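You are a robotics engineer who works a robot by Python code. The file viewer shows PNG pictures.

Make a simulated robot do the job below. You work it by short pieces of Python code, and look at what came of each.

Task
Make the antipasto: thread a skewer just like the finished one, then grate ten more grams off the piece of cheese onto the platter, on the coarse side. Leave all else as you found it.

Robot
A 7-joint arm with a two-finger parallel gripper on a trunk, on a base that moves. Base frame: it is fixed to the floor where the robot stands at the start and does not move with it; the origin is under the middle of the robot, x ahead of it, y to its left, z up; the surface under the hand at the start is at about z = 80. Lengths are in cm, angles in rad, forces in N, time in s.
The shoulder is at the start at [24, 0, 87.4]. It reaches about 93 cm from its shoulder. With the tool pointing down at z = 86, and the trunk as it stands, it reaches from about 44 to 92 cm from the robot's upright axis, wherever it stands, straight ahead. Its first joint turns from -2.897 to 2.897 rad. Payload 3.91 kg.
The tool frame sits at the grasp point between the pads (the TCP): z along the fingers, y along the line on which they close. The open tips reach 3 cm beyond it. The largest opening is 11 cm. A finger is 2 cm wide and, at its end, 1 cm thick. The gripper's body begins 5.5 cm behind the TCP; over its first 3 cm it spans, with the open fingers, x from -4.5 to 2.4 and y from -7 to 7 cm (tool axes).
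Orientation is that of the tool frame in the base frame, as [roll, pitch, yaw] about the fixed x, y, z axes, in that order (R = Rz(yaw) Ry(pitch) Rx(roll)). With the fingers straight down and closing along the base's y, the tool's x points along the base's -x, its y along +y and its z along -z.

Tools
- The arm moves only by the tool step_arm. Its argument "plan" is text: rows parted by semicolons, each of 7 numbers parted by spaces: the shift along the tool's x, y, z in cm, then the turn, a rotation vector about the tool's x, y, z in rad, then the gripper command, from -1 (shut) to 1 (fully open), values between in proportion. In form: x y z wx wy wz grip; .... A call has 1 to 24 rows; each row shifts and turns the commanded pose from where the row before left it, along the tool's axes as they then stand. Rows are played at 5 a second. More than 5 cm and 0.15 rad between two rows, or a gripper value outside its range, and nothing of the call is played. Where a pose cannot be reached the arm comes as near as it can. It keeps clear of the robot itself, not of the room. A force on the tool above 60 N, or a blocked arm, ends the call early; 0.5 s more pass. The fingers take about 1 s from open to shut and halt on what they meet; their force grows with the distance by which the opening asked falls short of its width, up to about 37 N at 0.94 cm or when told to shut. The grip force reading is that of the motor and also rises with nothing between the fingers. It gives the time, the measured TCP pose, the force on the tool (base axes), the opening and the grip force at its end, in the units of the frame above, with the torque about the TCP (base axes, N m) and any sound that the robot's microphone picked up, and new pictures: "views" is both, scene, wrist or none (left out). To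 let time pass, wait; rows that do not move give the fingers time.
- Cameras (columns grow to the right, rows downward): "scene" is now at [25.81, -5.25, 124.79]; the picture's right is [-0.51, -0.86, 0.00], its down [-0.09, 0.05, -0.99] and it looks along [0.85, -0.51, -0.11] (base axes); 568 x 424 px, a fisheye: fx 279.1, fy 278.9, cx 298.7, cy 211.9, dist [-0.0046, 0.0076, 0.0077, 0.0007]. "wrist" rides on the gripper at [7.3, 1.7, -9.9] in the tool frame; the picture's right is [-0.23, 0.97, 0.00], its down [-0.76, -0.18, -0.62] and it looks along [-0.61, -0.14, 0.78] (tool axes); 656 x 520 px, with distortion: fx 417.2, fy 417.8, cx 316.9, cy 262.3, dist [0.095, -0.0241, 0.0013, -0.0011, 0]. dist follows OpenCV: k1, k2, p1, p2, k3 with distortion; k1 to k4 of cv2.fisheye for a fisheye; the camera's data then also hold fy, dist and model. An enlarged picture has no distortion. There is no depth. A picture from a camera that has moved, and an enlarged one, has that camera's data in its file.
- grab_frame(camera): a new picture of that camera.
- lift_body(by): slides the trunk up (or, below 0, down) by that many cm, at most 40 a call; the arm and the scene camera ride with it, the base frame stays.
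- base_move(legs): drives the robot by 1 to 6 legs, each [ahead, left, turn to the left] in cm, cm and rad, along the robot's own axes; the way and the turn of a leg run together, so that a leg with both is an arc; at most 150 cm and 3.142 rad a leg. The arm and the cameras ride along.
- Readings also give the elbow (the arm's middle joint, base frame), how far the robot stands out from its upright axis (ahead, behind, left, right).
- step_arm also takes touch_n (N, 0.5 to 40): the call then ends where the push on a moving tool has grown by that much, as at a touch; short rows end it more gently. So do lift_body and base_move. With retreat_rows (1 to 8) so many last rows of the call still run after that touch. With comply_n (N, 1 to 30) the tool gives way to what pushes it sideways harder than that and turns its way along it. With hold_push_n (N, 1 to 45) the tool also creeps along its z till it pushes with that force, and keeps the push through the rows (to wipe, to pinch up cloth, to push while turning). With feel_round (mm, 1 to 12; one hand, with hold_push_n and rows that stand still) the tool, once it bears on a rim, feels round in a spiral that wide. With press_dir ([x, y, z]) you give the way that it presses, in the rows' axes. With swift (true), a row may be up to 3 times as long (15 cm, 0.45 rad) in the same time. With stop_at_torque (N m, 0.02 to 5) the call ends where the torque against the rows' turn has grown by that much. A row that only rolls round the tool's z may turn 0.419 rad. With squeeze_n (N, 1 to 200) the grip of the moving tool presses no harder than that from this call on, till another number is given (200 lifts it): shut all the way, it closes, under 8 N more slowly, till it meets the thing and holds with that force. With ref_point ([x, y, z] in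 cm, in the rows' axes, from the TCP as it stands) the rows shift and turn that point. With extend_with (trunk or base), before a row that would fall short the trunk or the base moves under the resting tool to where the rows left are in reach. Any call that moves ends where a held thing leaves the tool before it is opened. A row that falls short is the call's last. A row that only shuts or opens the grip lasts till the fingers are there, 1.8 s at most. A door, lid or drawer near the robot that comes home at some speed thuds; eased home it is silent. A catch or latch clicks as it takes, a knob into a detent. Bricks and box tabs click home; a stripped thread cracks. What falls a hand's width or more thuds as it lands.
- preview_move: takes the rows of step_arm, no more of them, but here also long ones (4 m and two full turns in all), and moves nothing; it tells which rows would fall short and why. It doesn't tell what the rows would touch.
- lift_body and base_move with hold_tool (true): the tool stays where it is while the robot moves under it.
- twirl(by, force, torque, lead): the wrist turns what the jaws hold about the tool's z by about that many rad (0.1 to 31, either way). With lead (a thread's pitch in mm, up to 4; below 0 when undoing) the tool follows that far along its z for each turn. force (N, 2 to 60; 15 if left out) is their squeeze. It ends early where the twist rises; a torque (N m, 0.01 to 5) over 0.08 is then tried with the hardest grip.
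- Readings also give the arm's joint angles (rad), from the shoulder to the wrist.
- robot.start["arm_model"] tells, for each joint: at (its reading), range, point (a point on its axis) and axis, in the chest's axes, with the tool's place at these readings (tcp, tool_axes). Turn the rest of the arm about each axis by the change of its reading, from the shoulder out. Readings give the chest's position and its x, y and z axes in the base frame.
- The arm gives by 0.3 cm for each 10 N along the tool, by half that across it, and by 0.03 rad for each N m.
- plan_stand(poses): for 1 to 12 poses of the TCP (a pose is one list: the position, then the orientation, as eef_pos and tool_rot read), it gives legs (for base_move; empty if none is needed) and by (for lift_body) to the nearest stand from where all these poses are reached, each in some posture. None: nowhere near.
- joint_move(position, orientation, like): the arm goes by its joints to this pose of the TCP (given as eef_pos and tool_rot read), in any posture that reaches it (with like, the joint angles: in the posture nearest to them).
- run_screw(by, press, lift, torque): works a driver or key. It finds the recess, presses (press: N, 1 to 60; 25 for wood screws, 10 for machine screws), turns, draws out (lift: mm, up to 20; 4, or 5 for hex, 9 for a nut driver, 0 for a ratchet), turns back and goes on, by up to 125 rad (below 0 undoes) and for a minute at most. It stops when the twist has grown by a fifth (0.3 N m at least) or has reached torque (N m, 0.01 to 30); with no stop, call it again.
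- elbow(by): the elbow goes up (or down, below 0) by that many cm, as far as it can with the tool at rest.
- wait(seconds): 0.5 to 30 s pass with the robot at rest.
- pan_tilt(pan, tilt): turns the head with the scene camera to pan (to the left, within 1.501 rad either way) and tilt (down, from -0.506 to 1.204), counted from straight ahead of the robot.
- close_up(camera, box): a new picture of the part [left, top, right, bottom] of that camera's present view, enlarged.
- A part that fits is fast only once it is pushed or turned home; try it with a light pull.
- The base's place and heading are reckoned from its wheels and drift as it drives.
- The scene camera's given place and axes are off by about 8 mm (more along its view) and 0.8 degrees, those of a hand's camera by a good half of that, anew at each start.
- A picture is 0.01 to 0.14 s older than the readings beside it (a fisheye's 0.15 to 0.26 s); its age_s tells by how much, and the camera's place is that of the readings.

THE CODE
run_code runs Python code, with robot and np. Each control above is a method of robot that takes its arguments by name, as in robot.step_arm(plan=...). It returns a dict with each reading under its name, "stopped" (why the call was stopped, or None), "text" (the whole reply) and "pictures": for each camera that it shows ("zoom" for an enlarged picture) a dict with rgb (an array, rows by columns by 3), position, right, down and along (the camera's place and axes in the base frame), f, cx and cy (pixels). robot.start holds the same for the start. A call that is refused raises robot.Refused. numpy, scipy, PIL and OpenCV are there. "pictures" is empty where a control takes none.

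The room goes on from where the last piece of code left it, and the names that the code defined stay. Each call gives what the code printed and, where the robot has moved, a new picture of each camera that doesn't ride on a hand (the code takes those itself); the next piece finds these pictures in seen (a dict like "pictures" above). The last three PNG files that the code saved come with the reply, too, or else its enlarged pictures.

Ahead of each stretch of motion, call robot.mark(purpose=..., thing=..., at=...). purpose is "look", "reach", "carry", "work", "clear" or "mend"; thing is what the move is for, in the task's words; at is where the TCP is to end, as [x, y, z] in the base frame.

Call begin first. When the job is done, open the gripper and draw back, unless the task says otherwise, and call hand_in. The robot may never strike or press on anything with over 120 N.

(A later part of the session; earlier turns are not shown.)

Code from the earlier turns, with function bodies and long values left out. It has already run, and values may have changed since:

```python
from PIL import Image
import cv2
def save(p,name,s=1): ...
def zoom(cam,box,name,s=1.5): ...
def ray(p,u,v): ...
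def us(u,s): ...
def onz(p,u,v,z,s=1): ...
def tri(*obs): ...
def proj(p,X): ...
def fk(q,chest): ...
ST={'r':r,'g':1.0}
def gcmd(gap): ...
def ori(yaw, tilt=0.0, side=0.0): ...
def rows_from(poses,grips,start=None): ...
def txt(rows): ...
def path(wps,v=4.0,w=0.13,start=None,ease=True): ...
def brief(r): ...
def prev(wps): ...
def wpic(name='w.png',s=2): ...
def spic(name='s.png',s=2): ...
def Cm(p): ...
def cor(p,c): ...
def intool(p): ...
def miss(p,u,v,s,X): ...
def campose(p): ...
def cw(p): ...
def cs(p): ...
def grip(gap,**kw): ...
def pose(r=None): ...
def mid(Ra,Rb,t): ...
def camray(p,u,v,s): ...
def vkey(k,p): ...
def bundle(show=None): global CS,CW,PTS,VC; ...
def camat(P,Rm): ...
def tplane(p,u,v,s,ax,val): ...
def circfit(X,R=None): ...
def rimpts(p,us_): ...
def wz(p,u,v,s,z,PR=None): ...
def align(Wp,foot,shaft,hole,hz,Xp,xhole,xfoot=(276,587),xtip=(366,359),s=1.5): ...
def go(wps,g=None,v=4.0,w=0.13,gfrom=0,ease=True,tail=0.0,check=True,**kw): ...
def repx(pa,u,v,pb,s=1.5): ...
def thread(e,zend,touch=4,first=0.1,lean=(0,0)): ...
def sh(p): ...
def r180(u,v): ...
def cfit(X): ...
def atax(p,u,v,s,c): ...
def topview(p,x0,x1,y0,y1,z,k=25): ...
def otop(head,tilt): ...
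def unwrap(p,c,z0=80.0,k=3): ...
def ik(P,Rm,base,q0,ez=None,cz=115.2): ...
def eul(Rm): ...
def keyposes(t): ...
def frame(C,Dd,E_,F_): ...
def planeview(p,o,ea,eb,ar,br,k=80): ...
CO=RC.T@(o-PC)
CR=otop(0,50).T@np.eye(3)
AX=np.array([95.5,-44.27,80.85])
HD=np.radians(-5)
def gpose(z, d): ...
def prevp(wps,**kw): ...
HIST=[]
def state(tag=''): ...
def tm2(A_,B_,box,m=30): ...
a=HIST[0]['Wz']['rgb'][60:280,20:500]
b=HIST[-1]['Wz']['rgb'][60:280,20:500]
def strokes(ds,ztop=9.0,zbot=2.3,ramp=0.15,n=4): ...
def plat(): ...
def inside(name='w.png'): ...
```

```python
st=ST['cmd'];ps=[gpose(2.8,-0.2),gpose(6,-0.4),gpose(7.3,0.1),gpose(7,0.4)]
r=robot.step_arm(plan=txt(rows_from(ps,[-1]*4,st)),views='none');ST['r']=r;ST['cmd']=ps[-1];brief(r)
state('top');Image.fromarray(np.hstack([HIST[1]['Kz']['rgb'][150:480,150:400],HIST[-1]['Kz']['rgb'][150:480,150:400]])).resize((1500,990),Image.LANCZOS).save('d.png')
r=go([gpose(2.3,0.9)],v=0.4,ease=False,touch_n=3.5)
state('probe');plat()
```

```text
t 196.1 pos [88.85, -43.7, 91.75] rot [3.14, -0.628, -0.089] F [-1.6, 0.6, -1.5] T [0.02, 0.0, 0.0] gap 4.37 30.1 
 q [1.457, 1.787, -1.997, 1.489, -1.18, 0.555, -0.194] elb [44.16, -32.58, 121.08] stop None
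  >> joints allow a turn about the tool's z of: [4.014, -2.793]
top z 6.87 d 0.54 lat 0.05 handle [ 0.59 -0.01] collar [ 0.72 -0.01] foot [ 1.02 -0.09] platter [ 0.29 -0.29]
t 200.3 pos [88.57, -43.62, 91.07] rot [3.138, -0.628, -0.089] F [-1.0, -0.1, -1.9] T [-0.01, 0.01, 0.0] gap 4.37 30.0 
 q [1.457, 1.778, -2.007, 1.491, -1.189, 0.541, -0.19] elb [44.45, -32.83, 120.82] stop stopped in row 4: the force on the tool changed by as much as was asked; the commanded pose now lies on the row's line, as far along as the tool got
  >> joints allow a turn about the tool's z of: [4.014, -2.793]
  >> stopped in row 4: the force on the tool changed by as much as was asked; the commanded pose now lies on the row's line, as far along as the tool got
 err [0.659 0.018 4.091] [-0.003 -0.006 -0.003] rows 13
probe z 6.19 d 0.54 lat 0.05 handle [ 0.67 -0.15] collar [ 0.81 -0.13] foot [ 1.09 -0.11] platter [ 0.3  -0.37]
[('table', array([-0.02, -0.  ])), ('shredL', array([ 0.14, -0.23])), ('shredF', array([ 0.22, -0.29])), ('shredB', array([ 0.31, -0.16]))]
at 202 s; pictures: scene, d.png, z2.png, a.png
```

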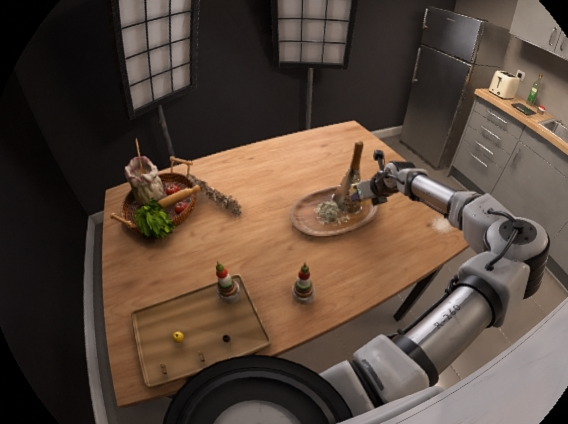

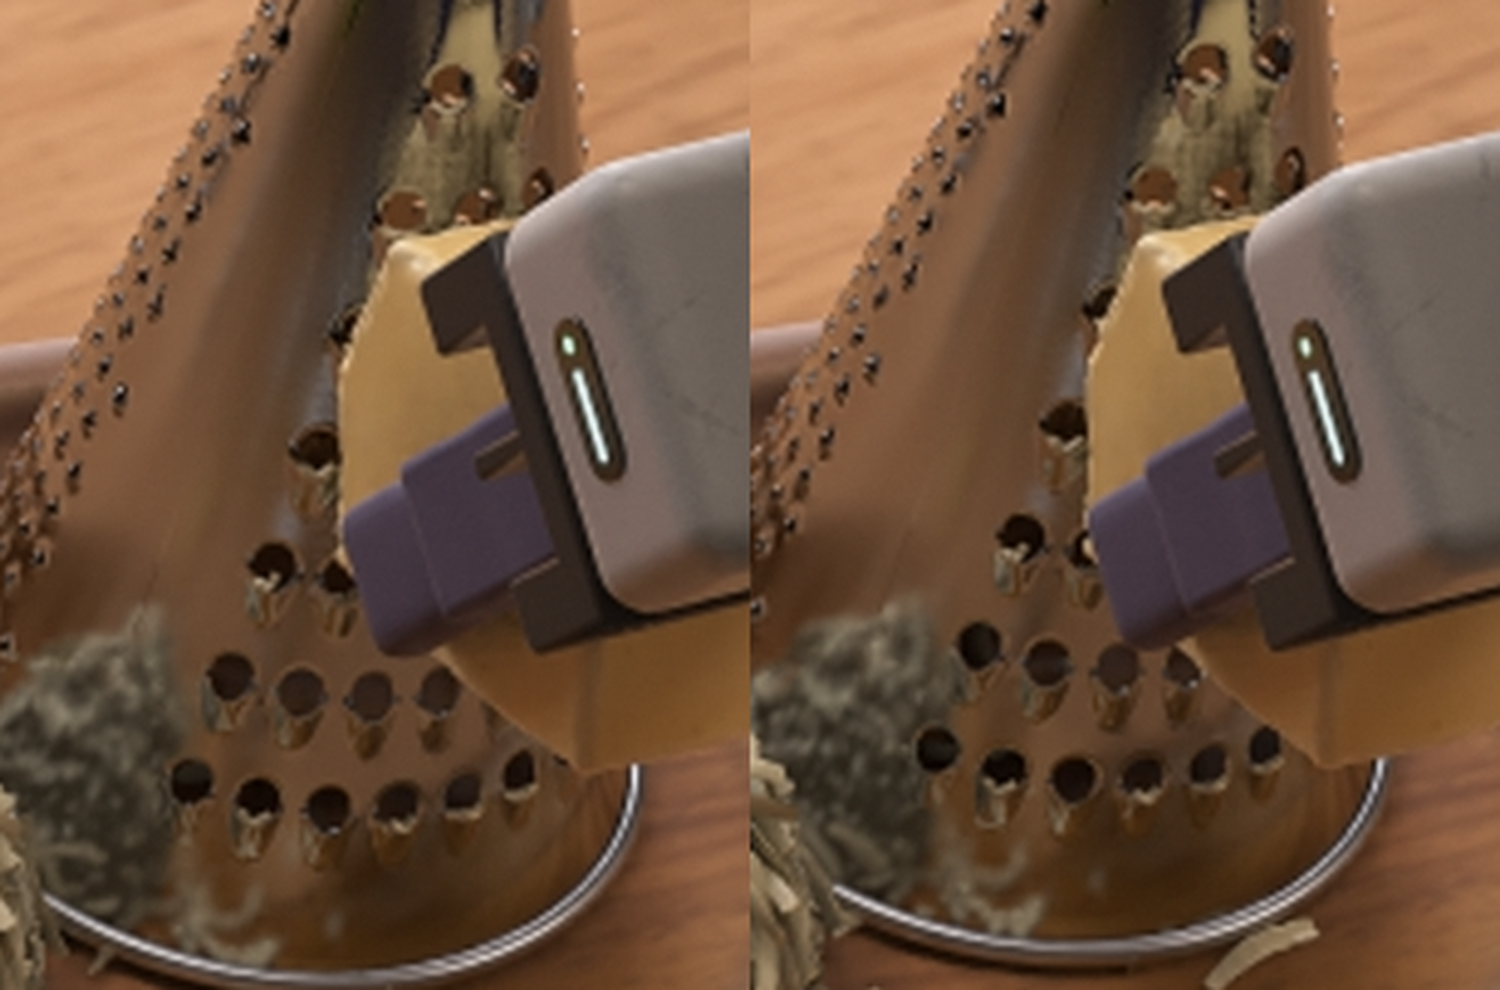

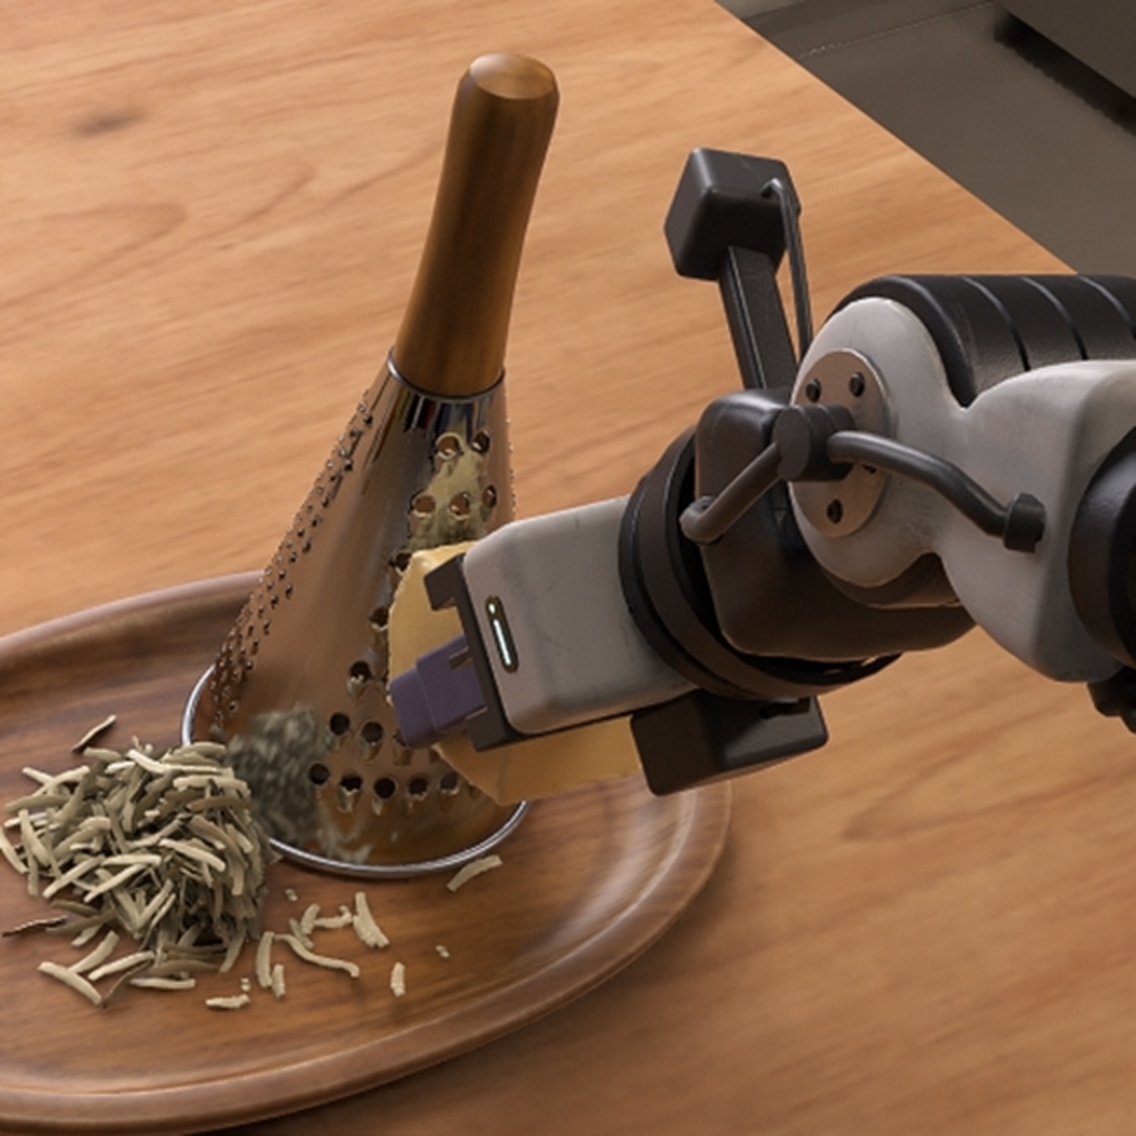

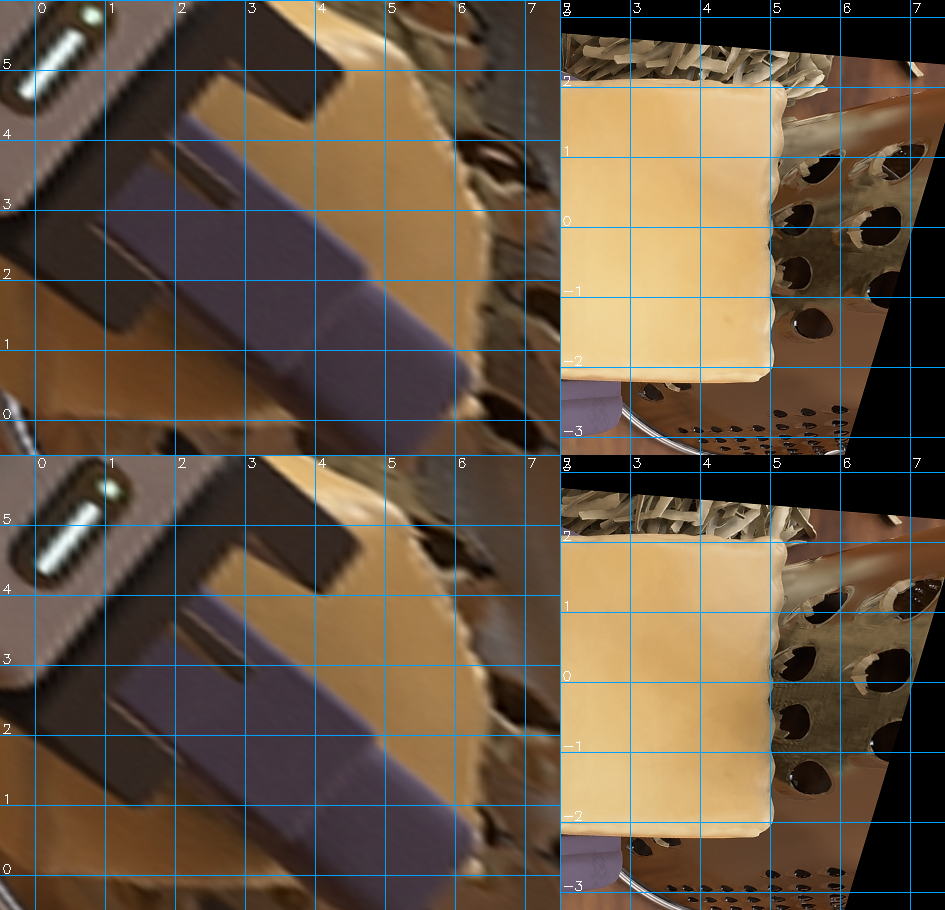

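```python
r=go([gpose(2.3,0.95)],v=0.45,ease=False,touch_n=7)
state('probe2');plat()
```

```text
t 204.6 pos [88.02, -43.7, 86.96] rot [-3.141, -0.623, -0.091] F [-1.1, 1.2, -1.0] T [0.01, 0.01, 0.01] gap 4.37 29.8 
 q [1.449, 1.719, -2.053, 1.47, -1.222, 0.497, -0.202] elb [45.08, -32.93, 118.85] stop None
  >> joints allow a turn about the tool's z of: [4.014, -2.793]
 err [ 0.019  0.029 -0.077] [ 0.002  0.001 -0.003] rows 10
probe2 z 1.98 d 0.98 lat 0.02 handle [ 0.89 -0.06] collar [ 1.14 -0.09] foot [ 1.54 -0.1 ] platter [0.47 0.53]
[('table', array([-0.03, -0.  ])), ('shredL', array([ 0.22, -0.38])), ('shredF', array([ 0.35, -0.46])), ('shredB', array([ 0.47, -0.25]))]
at 205 s; pictures: scene, z2.png, a.png
```

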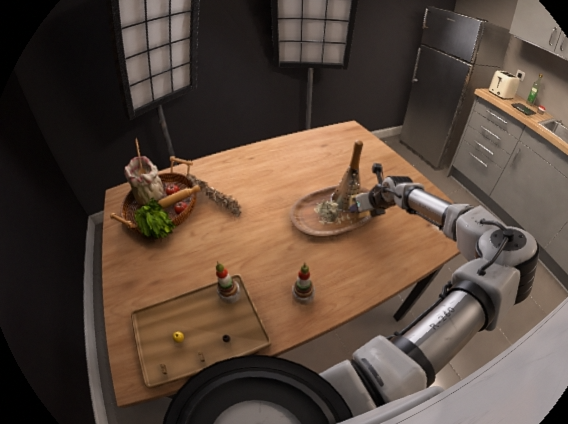

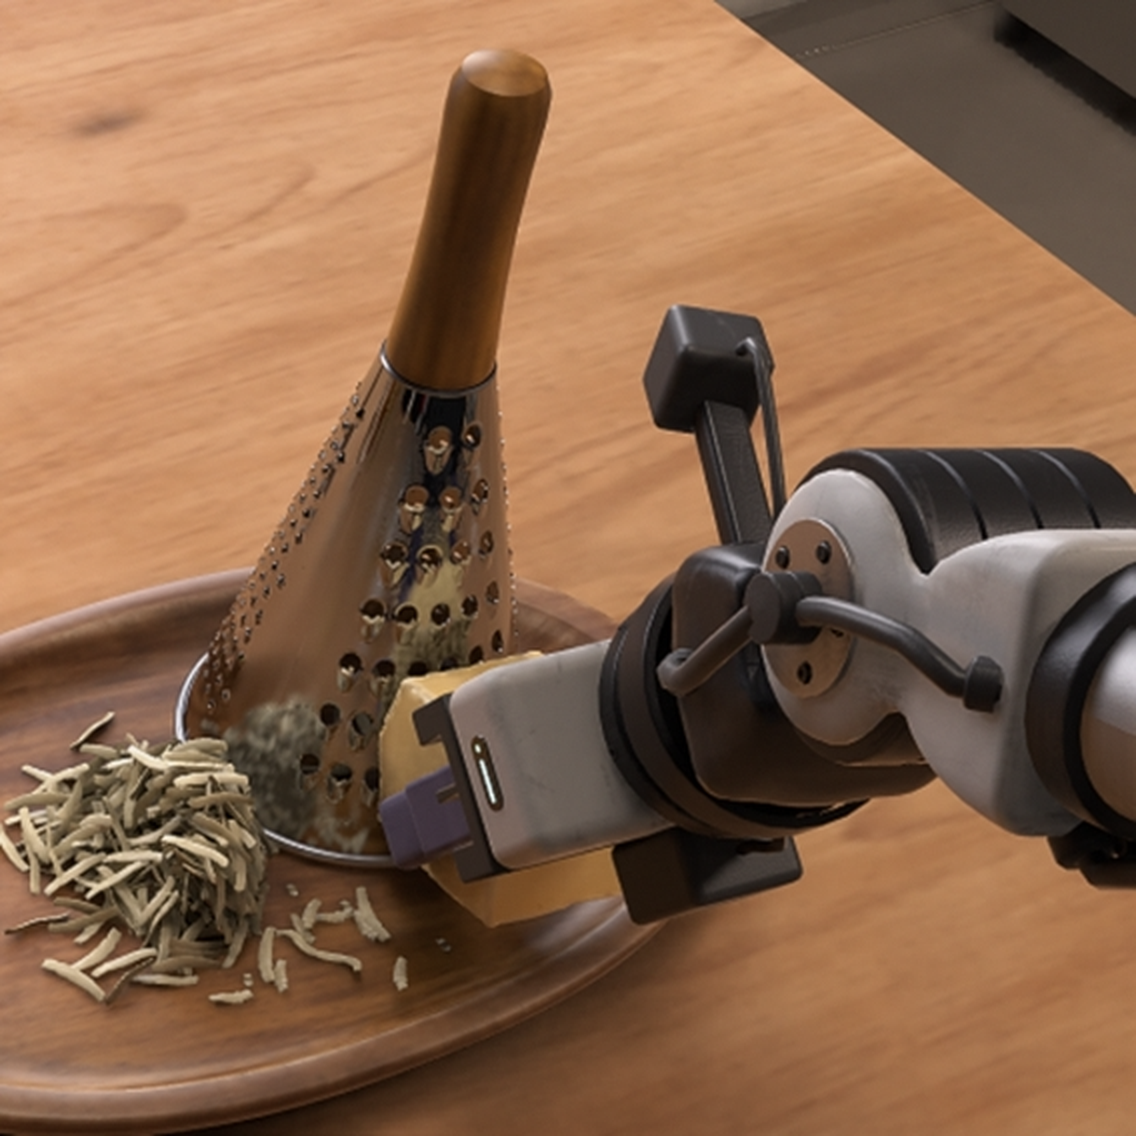

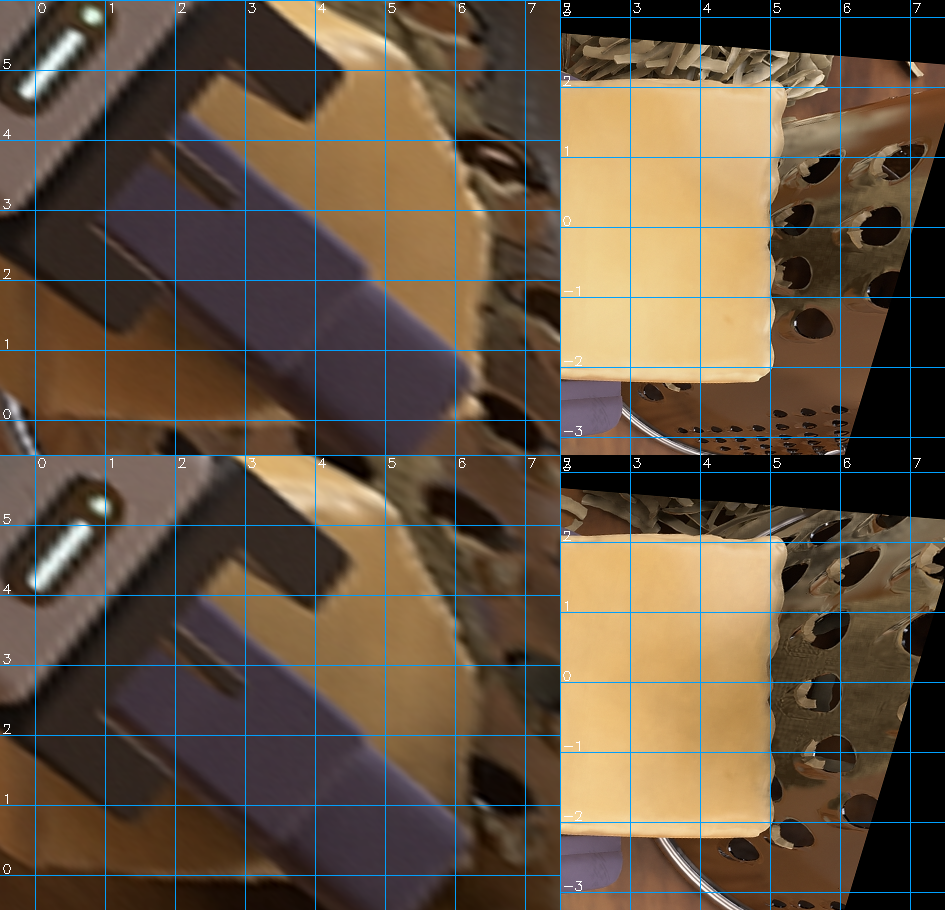

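```python
TILT=0.028;LAT=0.0
def gp(z,d):
    P,Rm=gpose(z,d-TILT*(z-2));return P+LAT*np.array([-np.sin(HD),np.cos(HD),0]),Rm
def loops(ds,first=False):
    st=ST.get('cmd') or pose()
    if first:
        ps=[gp(2.6,ds[0]-0.6),gp(6.5,ds[0]-0.9),gp(10.5,ds[0]-0.5)]
        r=robot.step_arm(plan=txt(rows_from(ps,[-1]*3,st)),views='none');st=ps[-1]
    ps=[]
    for d in ds:
        ps+=[gp(z,d) for z in np.linspace(9.0,2.0,5)]+[gp(1.2,d-0.5),gp(5.85,d-0.9),gp(10.5,d-0.5)]
    rows=rows_from(ps,[-1]*len(ps),st)
    for i in range(0,len(rows),24):
        r=robot.step_arm(plan=txt(rows[i:i+24]),views='none');ST['r']=r
        if r['stopped']: break
    ST['cmd']=None if r['stopped'] else ps[-1];brief(r);return r
r=loops(0.97+0.025*np.arange(6),first=True)
state('6 loops');plat()
```

```text
t 217.2 pos [89.53, -43.49, 95.46] rot [-3.14, -0.623, -0.089] F [-1.0, 0.3, -1.4] T [-0.01, 0.03, 0.01] gap 4.37 29.5 
 q [1.457, 1.822, -1.937, 1.482, -1.157, 0.627, -0.185] elb [44.61, -32.12, 122.53] stop None
  >> joints allow a turn about the tool's z of: [3.84, -2.793]
6 loops z 10.54 d 0.27 lat 0.24 handle [1.22 0.04] collar [ 1.46 -0.01] foot [1.74 0.02] platter [0.66 0.75]
[('table', array([0.02, 0.01])), ('shredL', array([ 0.31, -0.55])), ('shredF', array([ 0.49, -0.66])), ('shredB', array([ 0.63, -0.19]))]
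at 218 s; pictures: scene, z2.png, a.png
```

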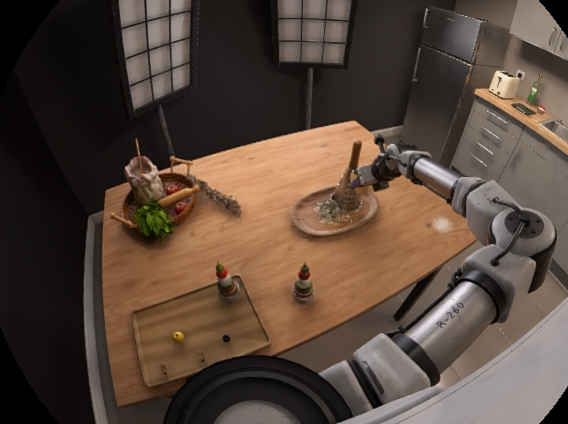

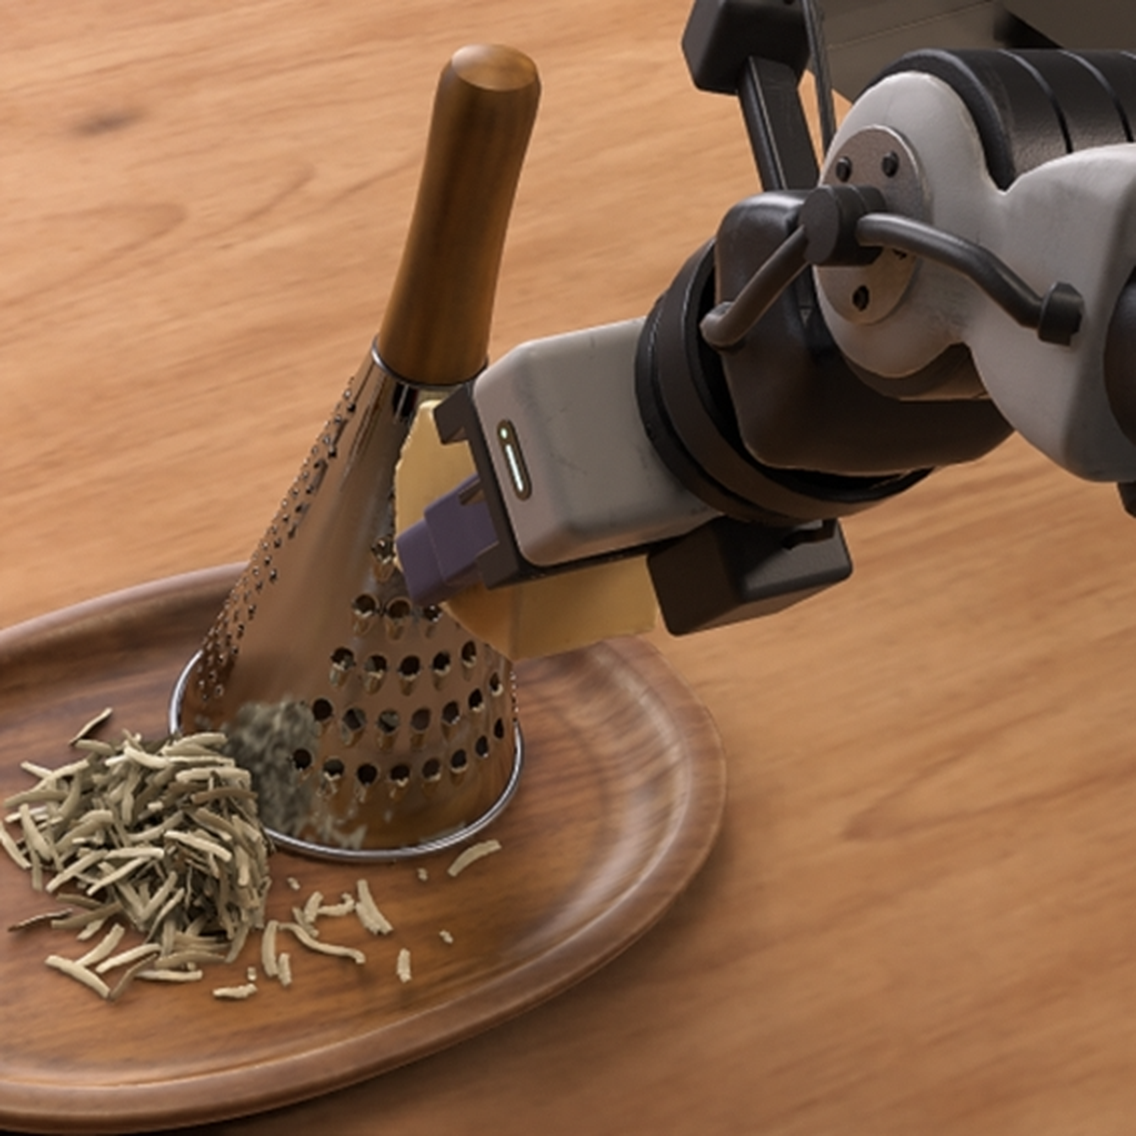

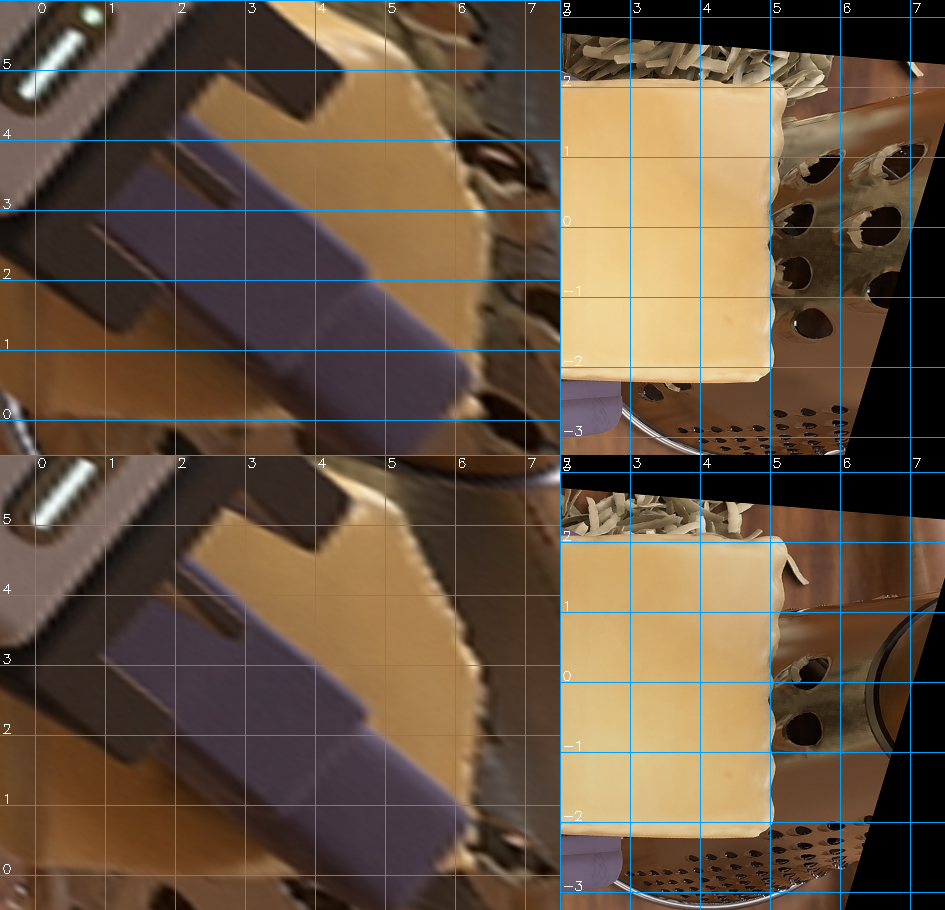

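```python
def lab(a,t): a=np.ascontiguousarray(a);cv2.putText(a,t,(5,20),0,0.7,(255,255,0),2);return a
Image.fromarray(np.vstack([lab(HIST[i]['Wz']['rgb'][:230].copy(),str(i)) for i in (3,4,7)])).resize((1312,1380),Image.LANCZOS).save('a.png')
Image.fromarray(np.hstack([lab((255*(HIST[i]['Kz']['rgb'][130:430,160:360]/255.)**0.7).astype('u1'),str(i)) for i in (3,4,7)])).resize((1800,900),Image.LANCZOS).save('b.png')
p=zoom('scene',[325,180,375,225],'c.png');Image.fromarray((255*(p['rgb'][170:450,140:420]/255.)**0.6).astype('u1')).resize((1120,1120),Image.LANCZOS).save('c.png')
```

```text
at 218 s; pictures: a.png, b.png, c.png
```

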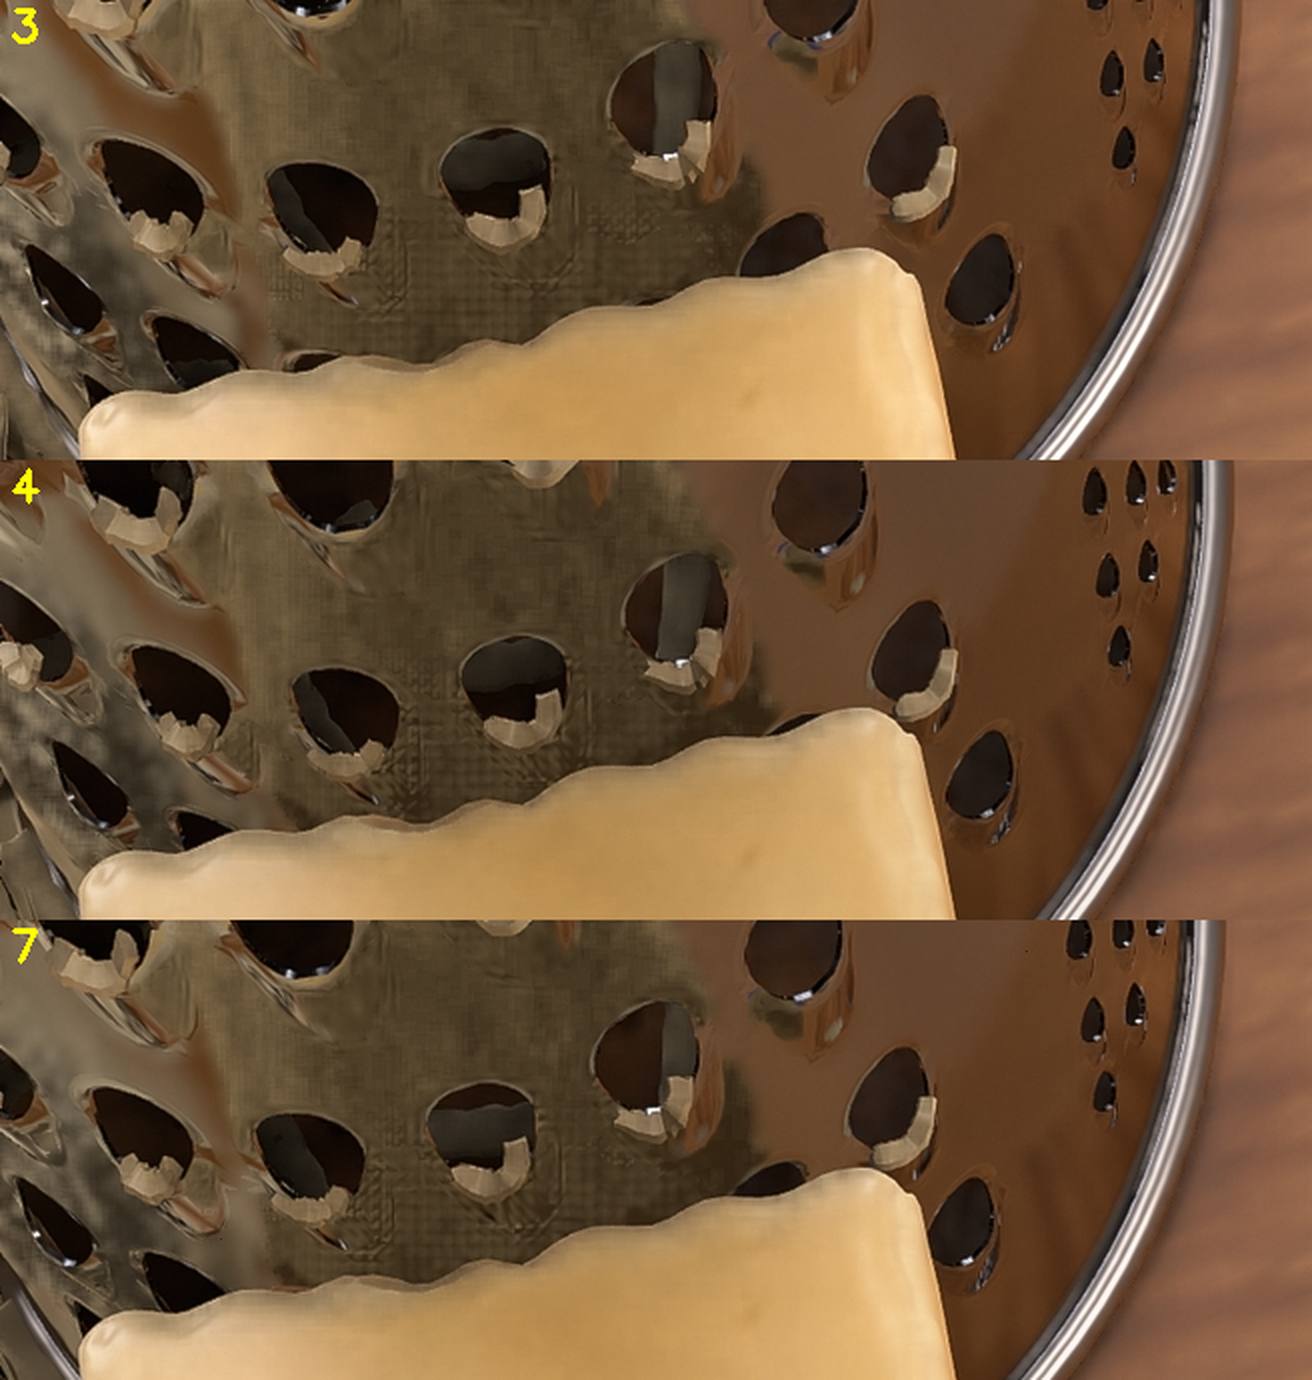

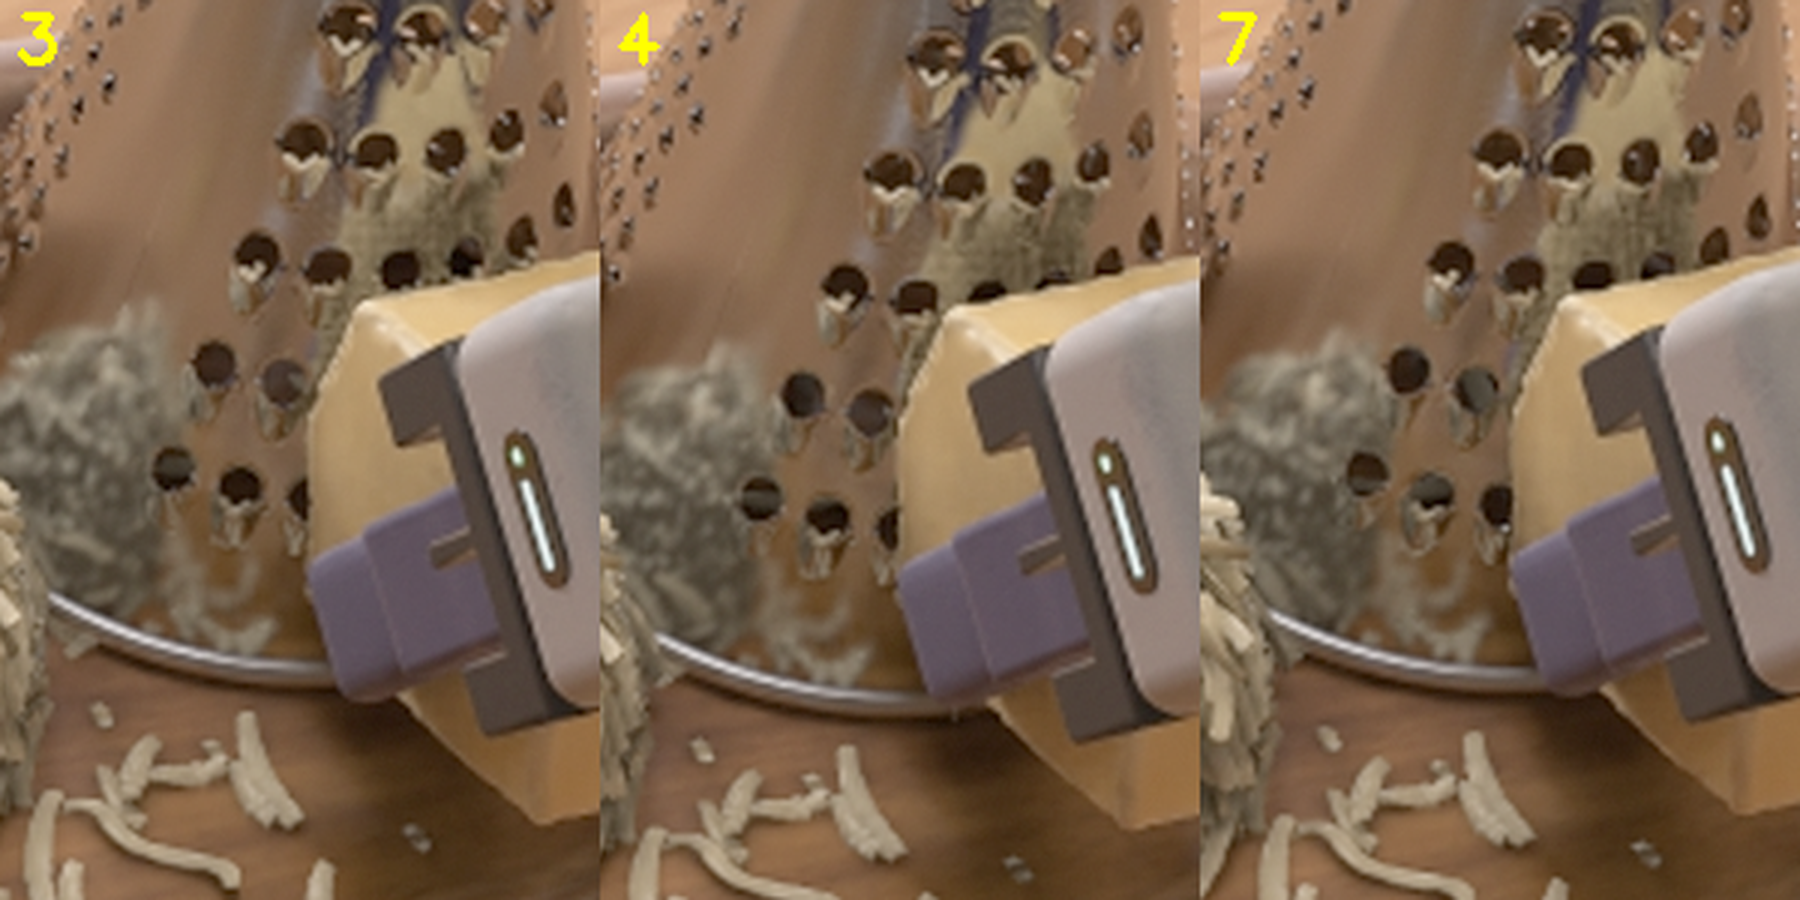

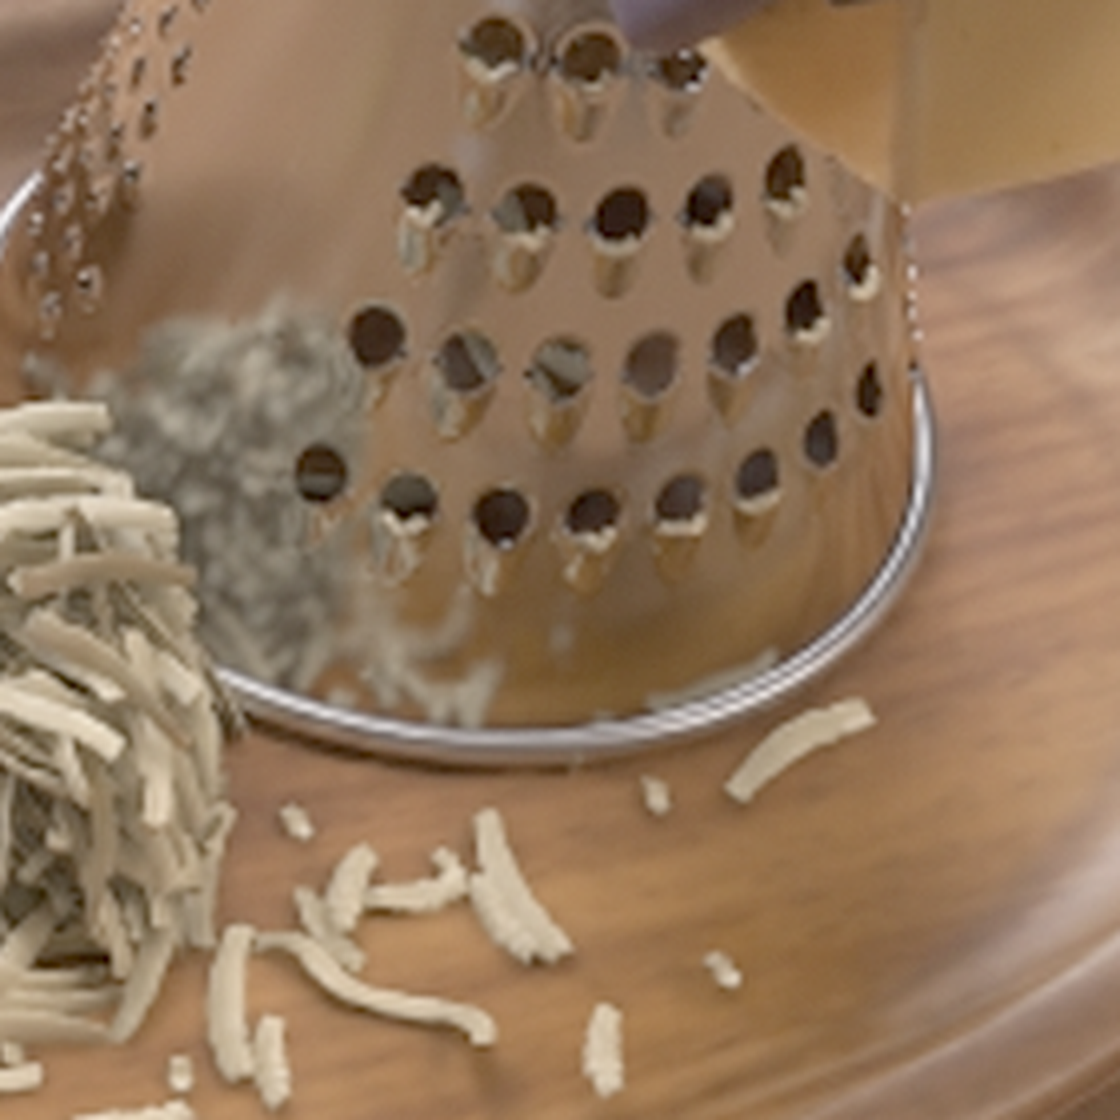

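```python
def match(a,b,c,hw,m=45):
    a=cv2.cvtColor(a['rgb'],cv2.COLOR_RGB2GRAY);b=cv2.cvtColor(b['rgb'],cv2.COLOR_RGB2GRAY);x,y=int(round(c[0])),int(round(c[1]))
    X0,Y0=max(0,x-hw-m),max(0,y-hw-m);mm=cv2.matchTemplate(b[Y0:y+hw+m,X0:x+hw+m],a[y-hw:y+hw,x-hw:x+hw],cv2.TM_CCOEFF_NORMED);j,i=np.unravel_index(mm.argmax(),mm.shape)
    f=lambda l,c_,r_:0.5*(l-r_)/(l-2*c_+r_)
    try: d=np.array([i+X0-x+hw+f(*mm[j,i-1:i+2]),j+Y0-y+hw+f(*mm[j-1:j+2,i])])
    except Exception: d=np.array([i+X0-x+hw,j+Y0-y+hw],float)
    return np.array(c)+d,mm.max()
def rel(i,ref=3):
    s=HIST[i];h=HIST[ref]
    w,q1=match(h['Wz'],s['Wz'],(76,95),36);k,q2=match(h['Kz'],s['Kz'],(160+328/3-8,130+268/3-8),20,22);k=k+8;c,q3=match(h['Kz'],s['Kz'],(160+361/3+14,130+302/3+22),24,22);c=c-[14,22]
    Rf=s['Rf'];C=s['o']+Rf@[5.15,2.1,5.3];o,d=ray(cs(s['Kz']),*c);shf=o+d*((C-o)@d)-C
    o1,d1=ray(cs(s['Kz']),*k);o1=Rf.T@(o1-s['o']-shf);d1=Rf.T@d1
    o2,d2=ray(cw(intool(s['Wz'])),*w);o2=CR.T@(o2-CO);d2=CR.T@d2
    M1=np.eye(3)-np.outer(d1,d1);M2=np.eye(3)-np.outer(d2,d2);X=np.linalg.solve(M1+M2,M1@o1+M2@o2)
    print(i,'tooth in cheese frame',X.round(3),'miss',round(np.linalg.norm(M1@(X-o1)),3),np.round([q1,q2,q3],2));return X
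for i in (3,4,7): rel(i)
```

```text
3 tooth in cheese frame [6.689 1.73  4.931] miss 0.025 [1. 1. 1.]
4 tooth in cheese frame [6.701 1.743 4.544] miss 0.025 [0.89 0.92 0.98]
7 tooth in cheese frame [6.682 1.86  4.74 ] miss 0.003 [0.84 0.94 0.95]
at 218 s; pictures: none, as the robot has not moved
```

```python
def rawplane(p,o,ea,eb,ar,br,k=100):
    a=np.arange(ar[0],ar[1],1/k);b=np.arange(br[1],br[0],-1/k);A,B=np.meshgrid(a,b);d=o+A[...,None]*ea+B[...,None]*eb-p['position']
    u=(d@p['right'])/(d@p['along'])*p['f']+p['cx'];v=(d@p['down'])/(d@p['along'])*p['f']+p['cy']
    return cv2.remap(p['rgb'],u.astype('f4'),v.astype('f4'),cv2.INTER_CUBIC)
def side(s): return rawplane(cs(s['Kz']),s['o']+2.15*s['Rf'][:,1],s['Rf'][:,0],s['Rf'][:,2],(4.4,7.0),(-0.3,5.9))
def profile(s):
    im=side(s).astype(float);y=im[...,0]+im[...,1]-1.6*im[...,2];y=cv2.GaussianBlur(y,(0,0),2);g=-np.gradient(y,axis=1);out=[]
    for w in np.arange(1.2,5.0,0.05):
        j=int(round((5.9-w)*100));u0=min(6.35,6.35-(w-2.9)*0.46);i0=int((u0-4.4)*100);seg=g[j,max(0,i0-45):i0+25];out.append((w,4.4+(max(0,i0-45)+seg.argmax())/100))
    return np.array(out)
for i,s in enumerate(HIST):
    pr=profile(s);w,u=pr.T;n=np.median(u[(w>1.5)&(w<2.6)]);b=np.median((u+0.46*(w-4.2))[(w>3.5)&(w<4.9)]);print(i,round(n,3),round(b,3),round(n-b,3))
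Image.fromarray(np.hstack([lab(side(HIST[i]),str(i)) for i in (0,1,2,5,6,8)])).save('a.png')
```

```text
0 6.47 5.819 0.651
1 6.265 5.66 0.605
2 6.47 5.853 0.617
3 6.36 5.787 0.573
4 6.435 5.831 0.604
5 6.305 5.685 0.62
6 6.44 5.802 0.638
7 6.21 5.677 0.534
8 6.3 5.729 0.571
at 218 s; pictures: a.png
```

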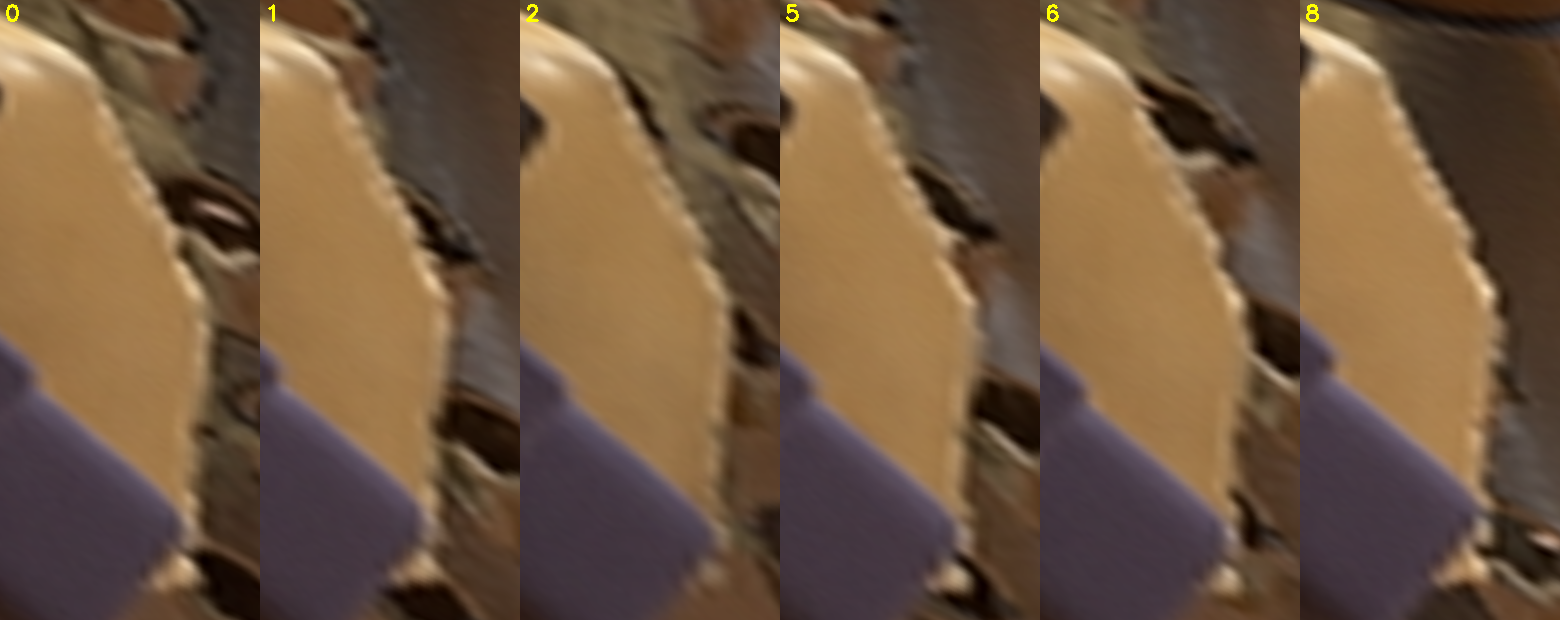

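```python
TILT=0.022
r=go([gp(9.3,1.15),gp(2.1,1.32)],v=0.8,ease=False)
state('slow');plat();rel(len(HIST)-1)
I2=inside()
```

```text
t 221.0 pos [88.51, -43.74, 86.68] rot [-3.14, -0.624, -0.091] F [0.6, 0.2, -0.7] T [-0.01, 0.05, -0.06] gap 4.37 29.1 
 q [1.435, 1.714, -2.056, 1.454, -1.216, 0.497, -0.208] elb [45.16, -32.85, 118.36] stop None
  >> joints allow a turn about the tool's z of: [4.014, -2.793]
 err [ 0.146 -0.017 -0.011] [ 0.002  0.    -0.003] rows 12
slow z 1.76 d 1.46 lat -0.01 handle [ 1.82 -0.05] collar [ 2.05 -0.09] foot [ 2.35 -0.04] platter [1.04 1.43]
[('table', array([-0.03, -0.01])), ('shredL', array([ 0.51, -0.84])), ('shredF', array([ 0.8 , -1.06])), ('shredB', array([ 0.98, -0.25]))]
9 tooth in cheese frame [7.013 1.93  5.085] miss 0.011 [0.9  0.89 0.94]
at 222 s; pictures: scene, z2.png, a.png, w.png
```

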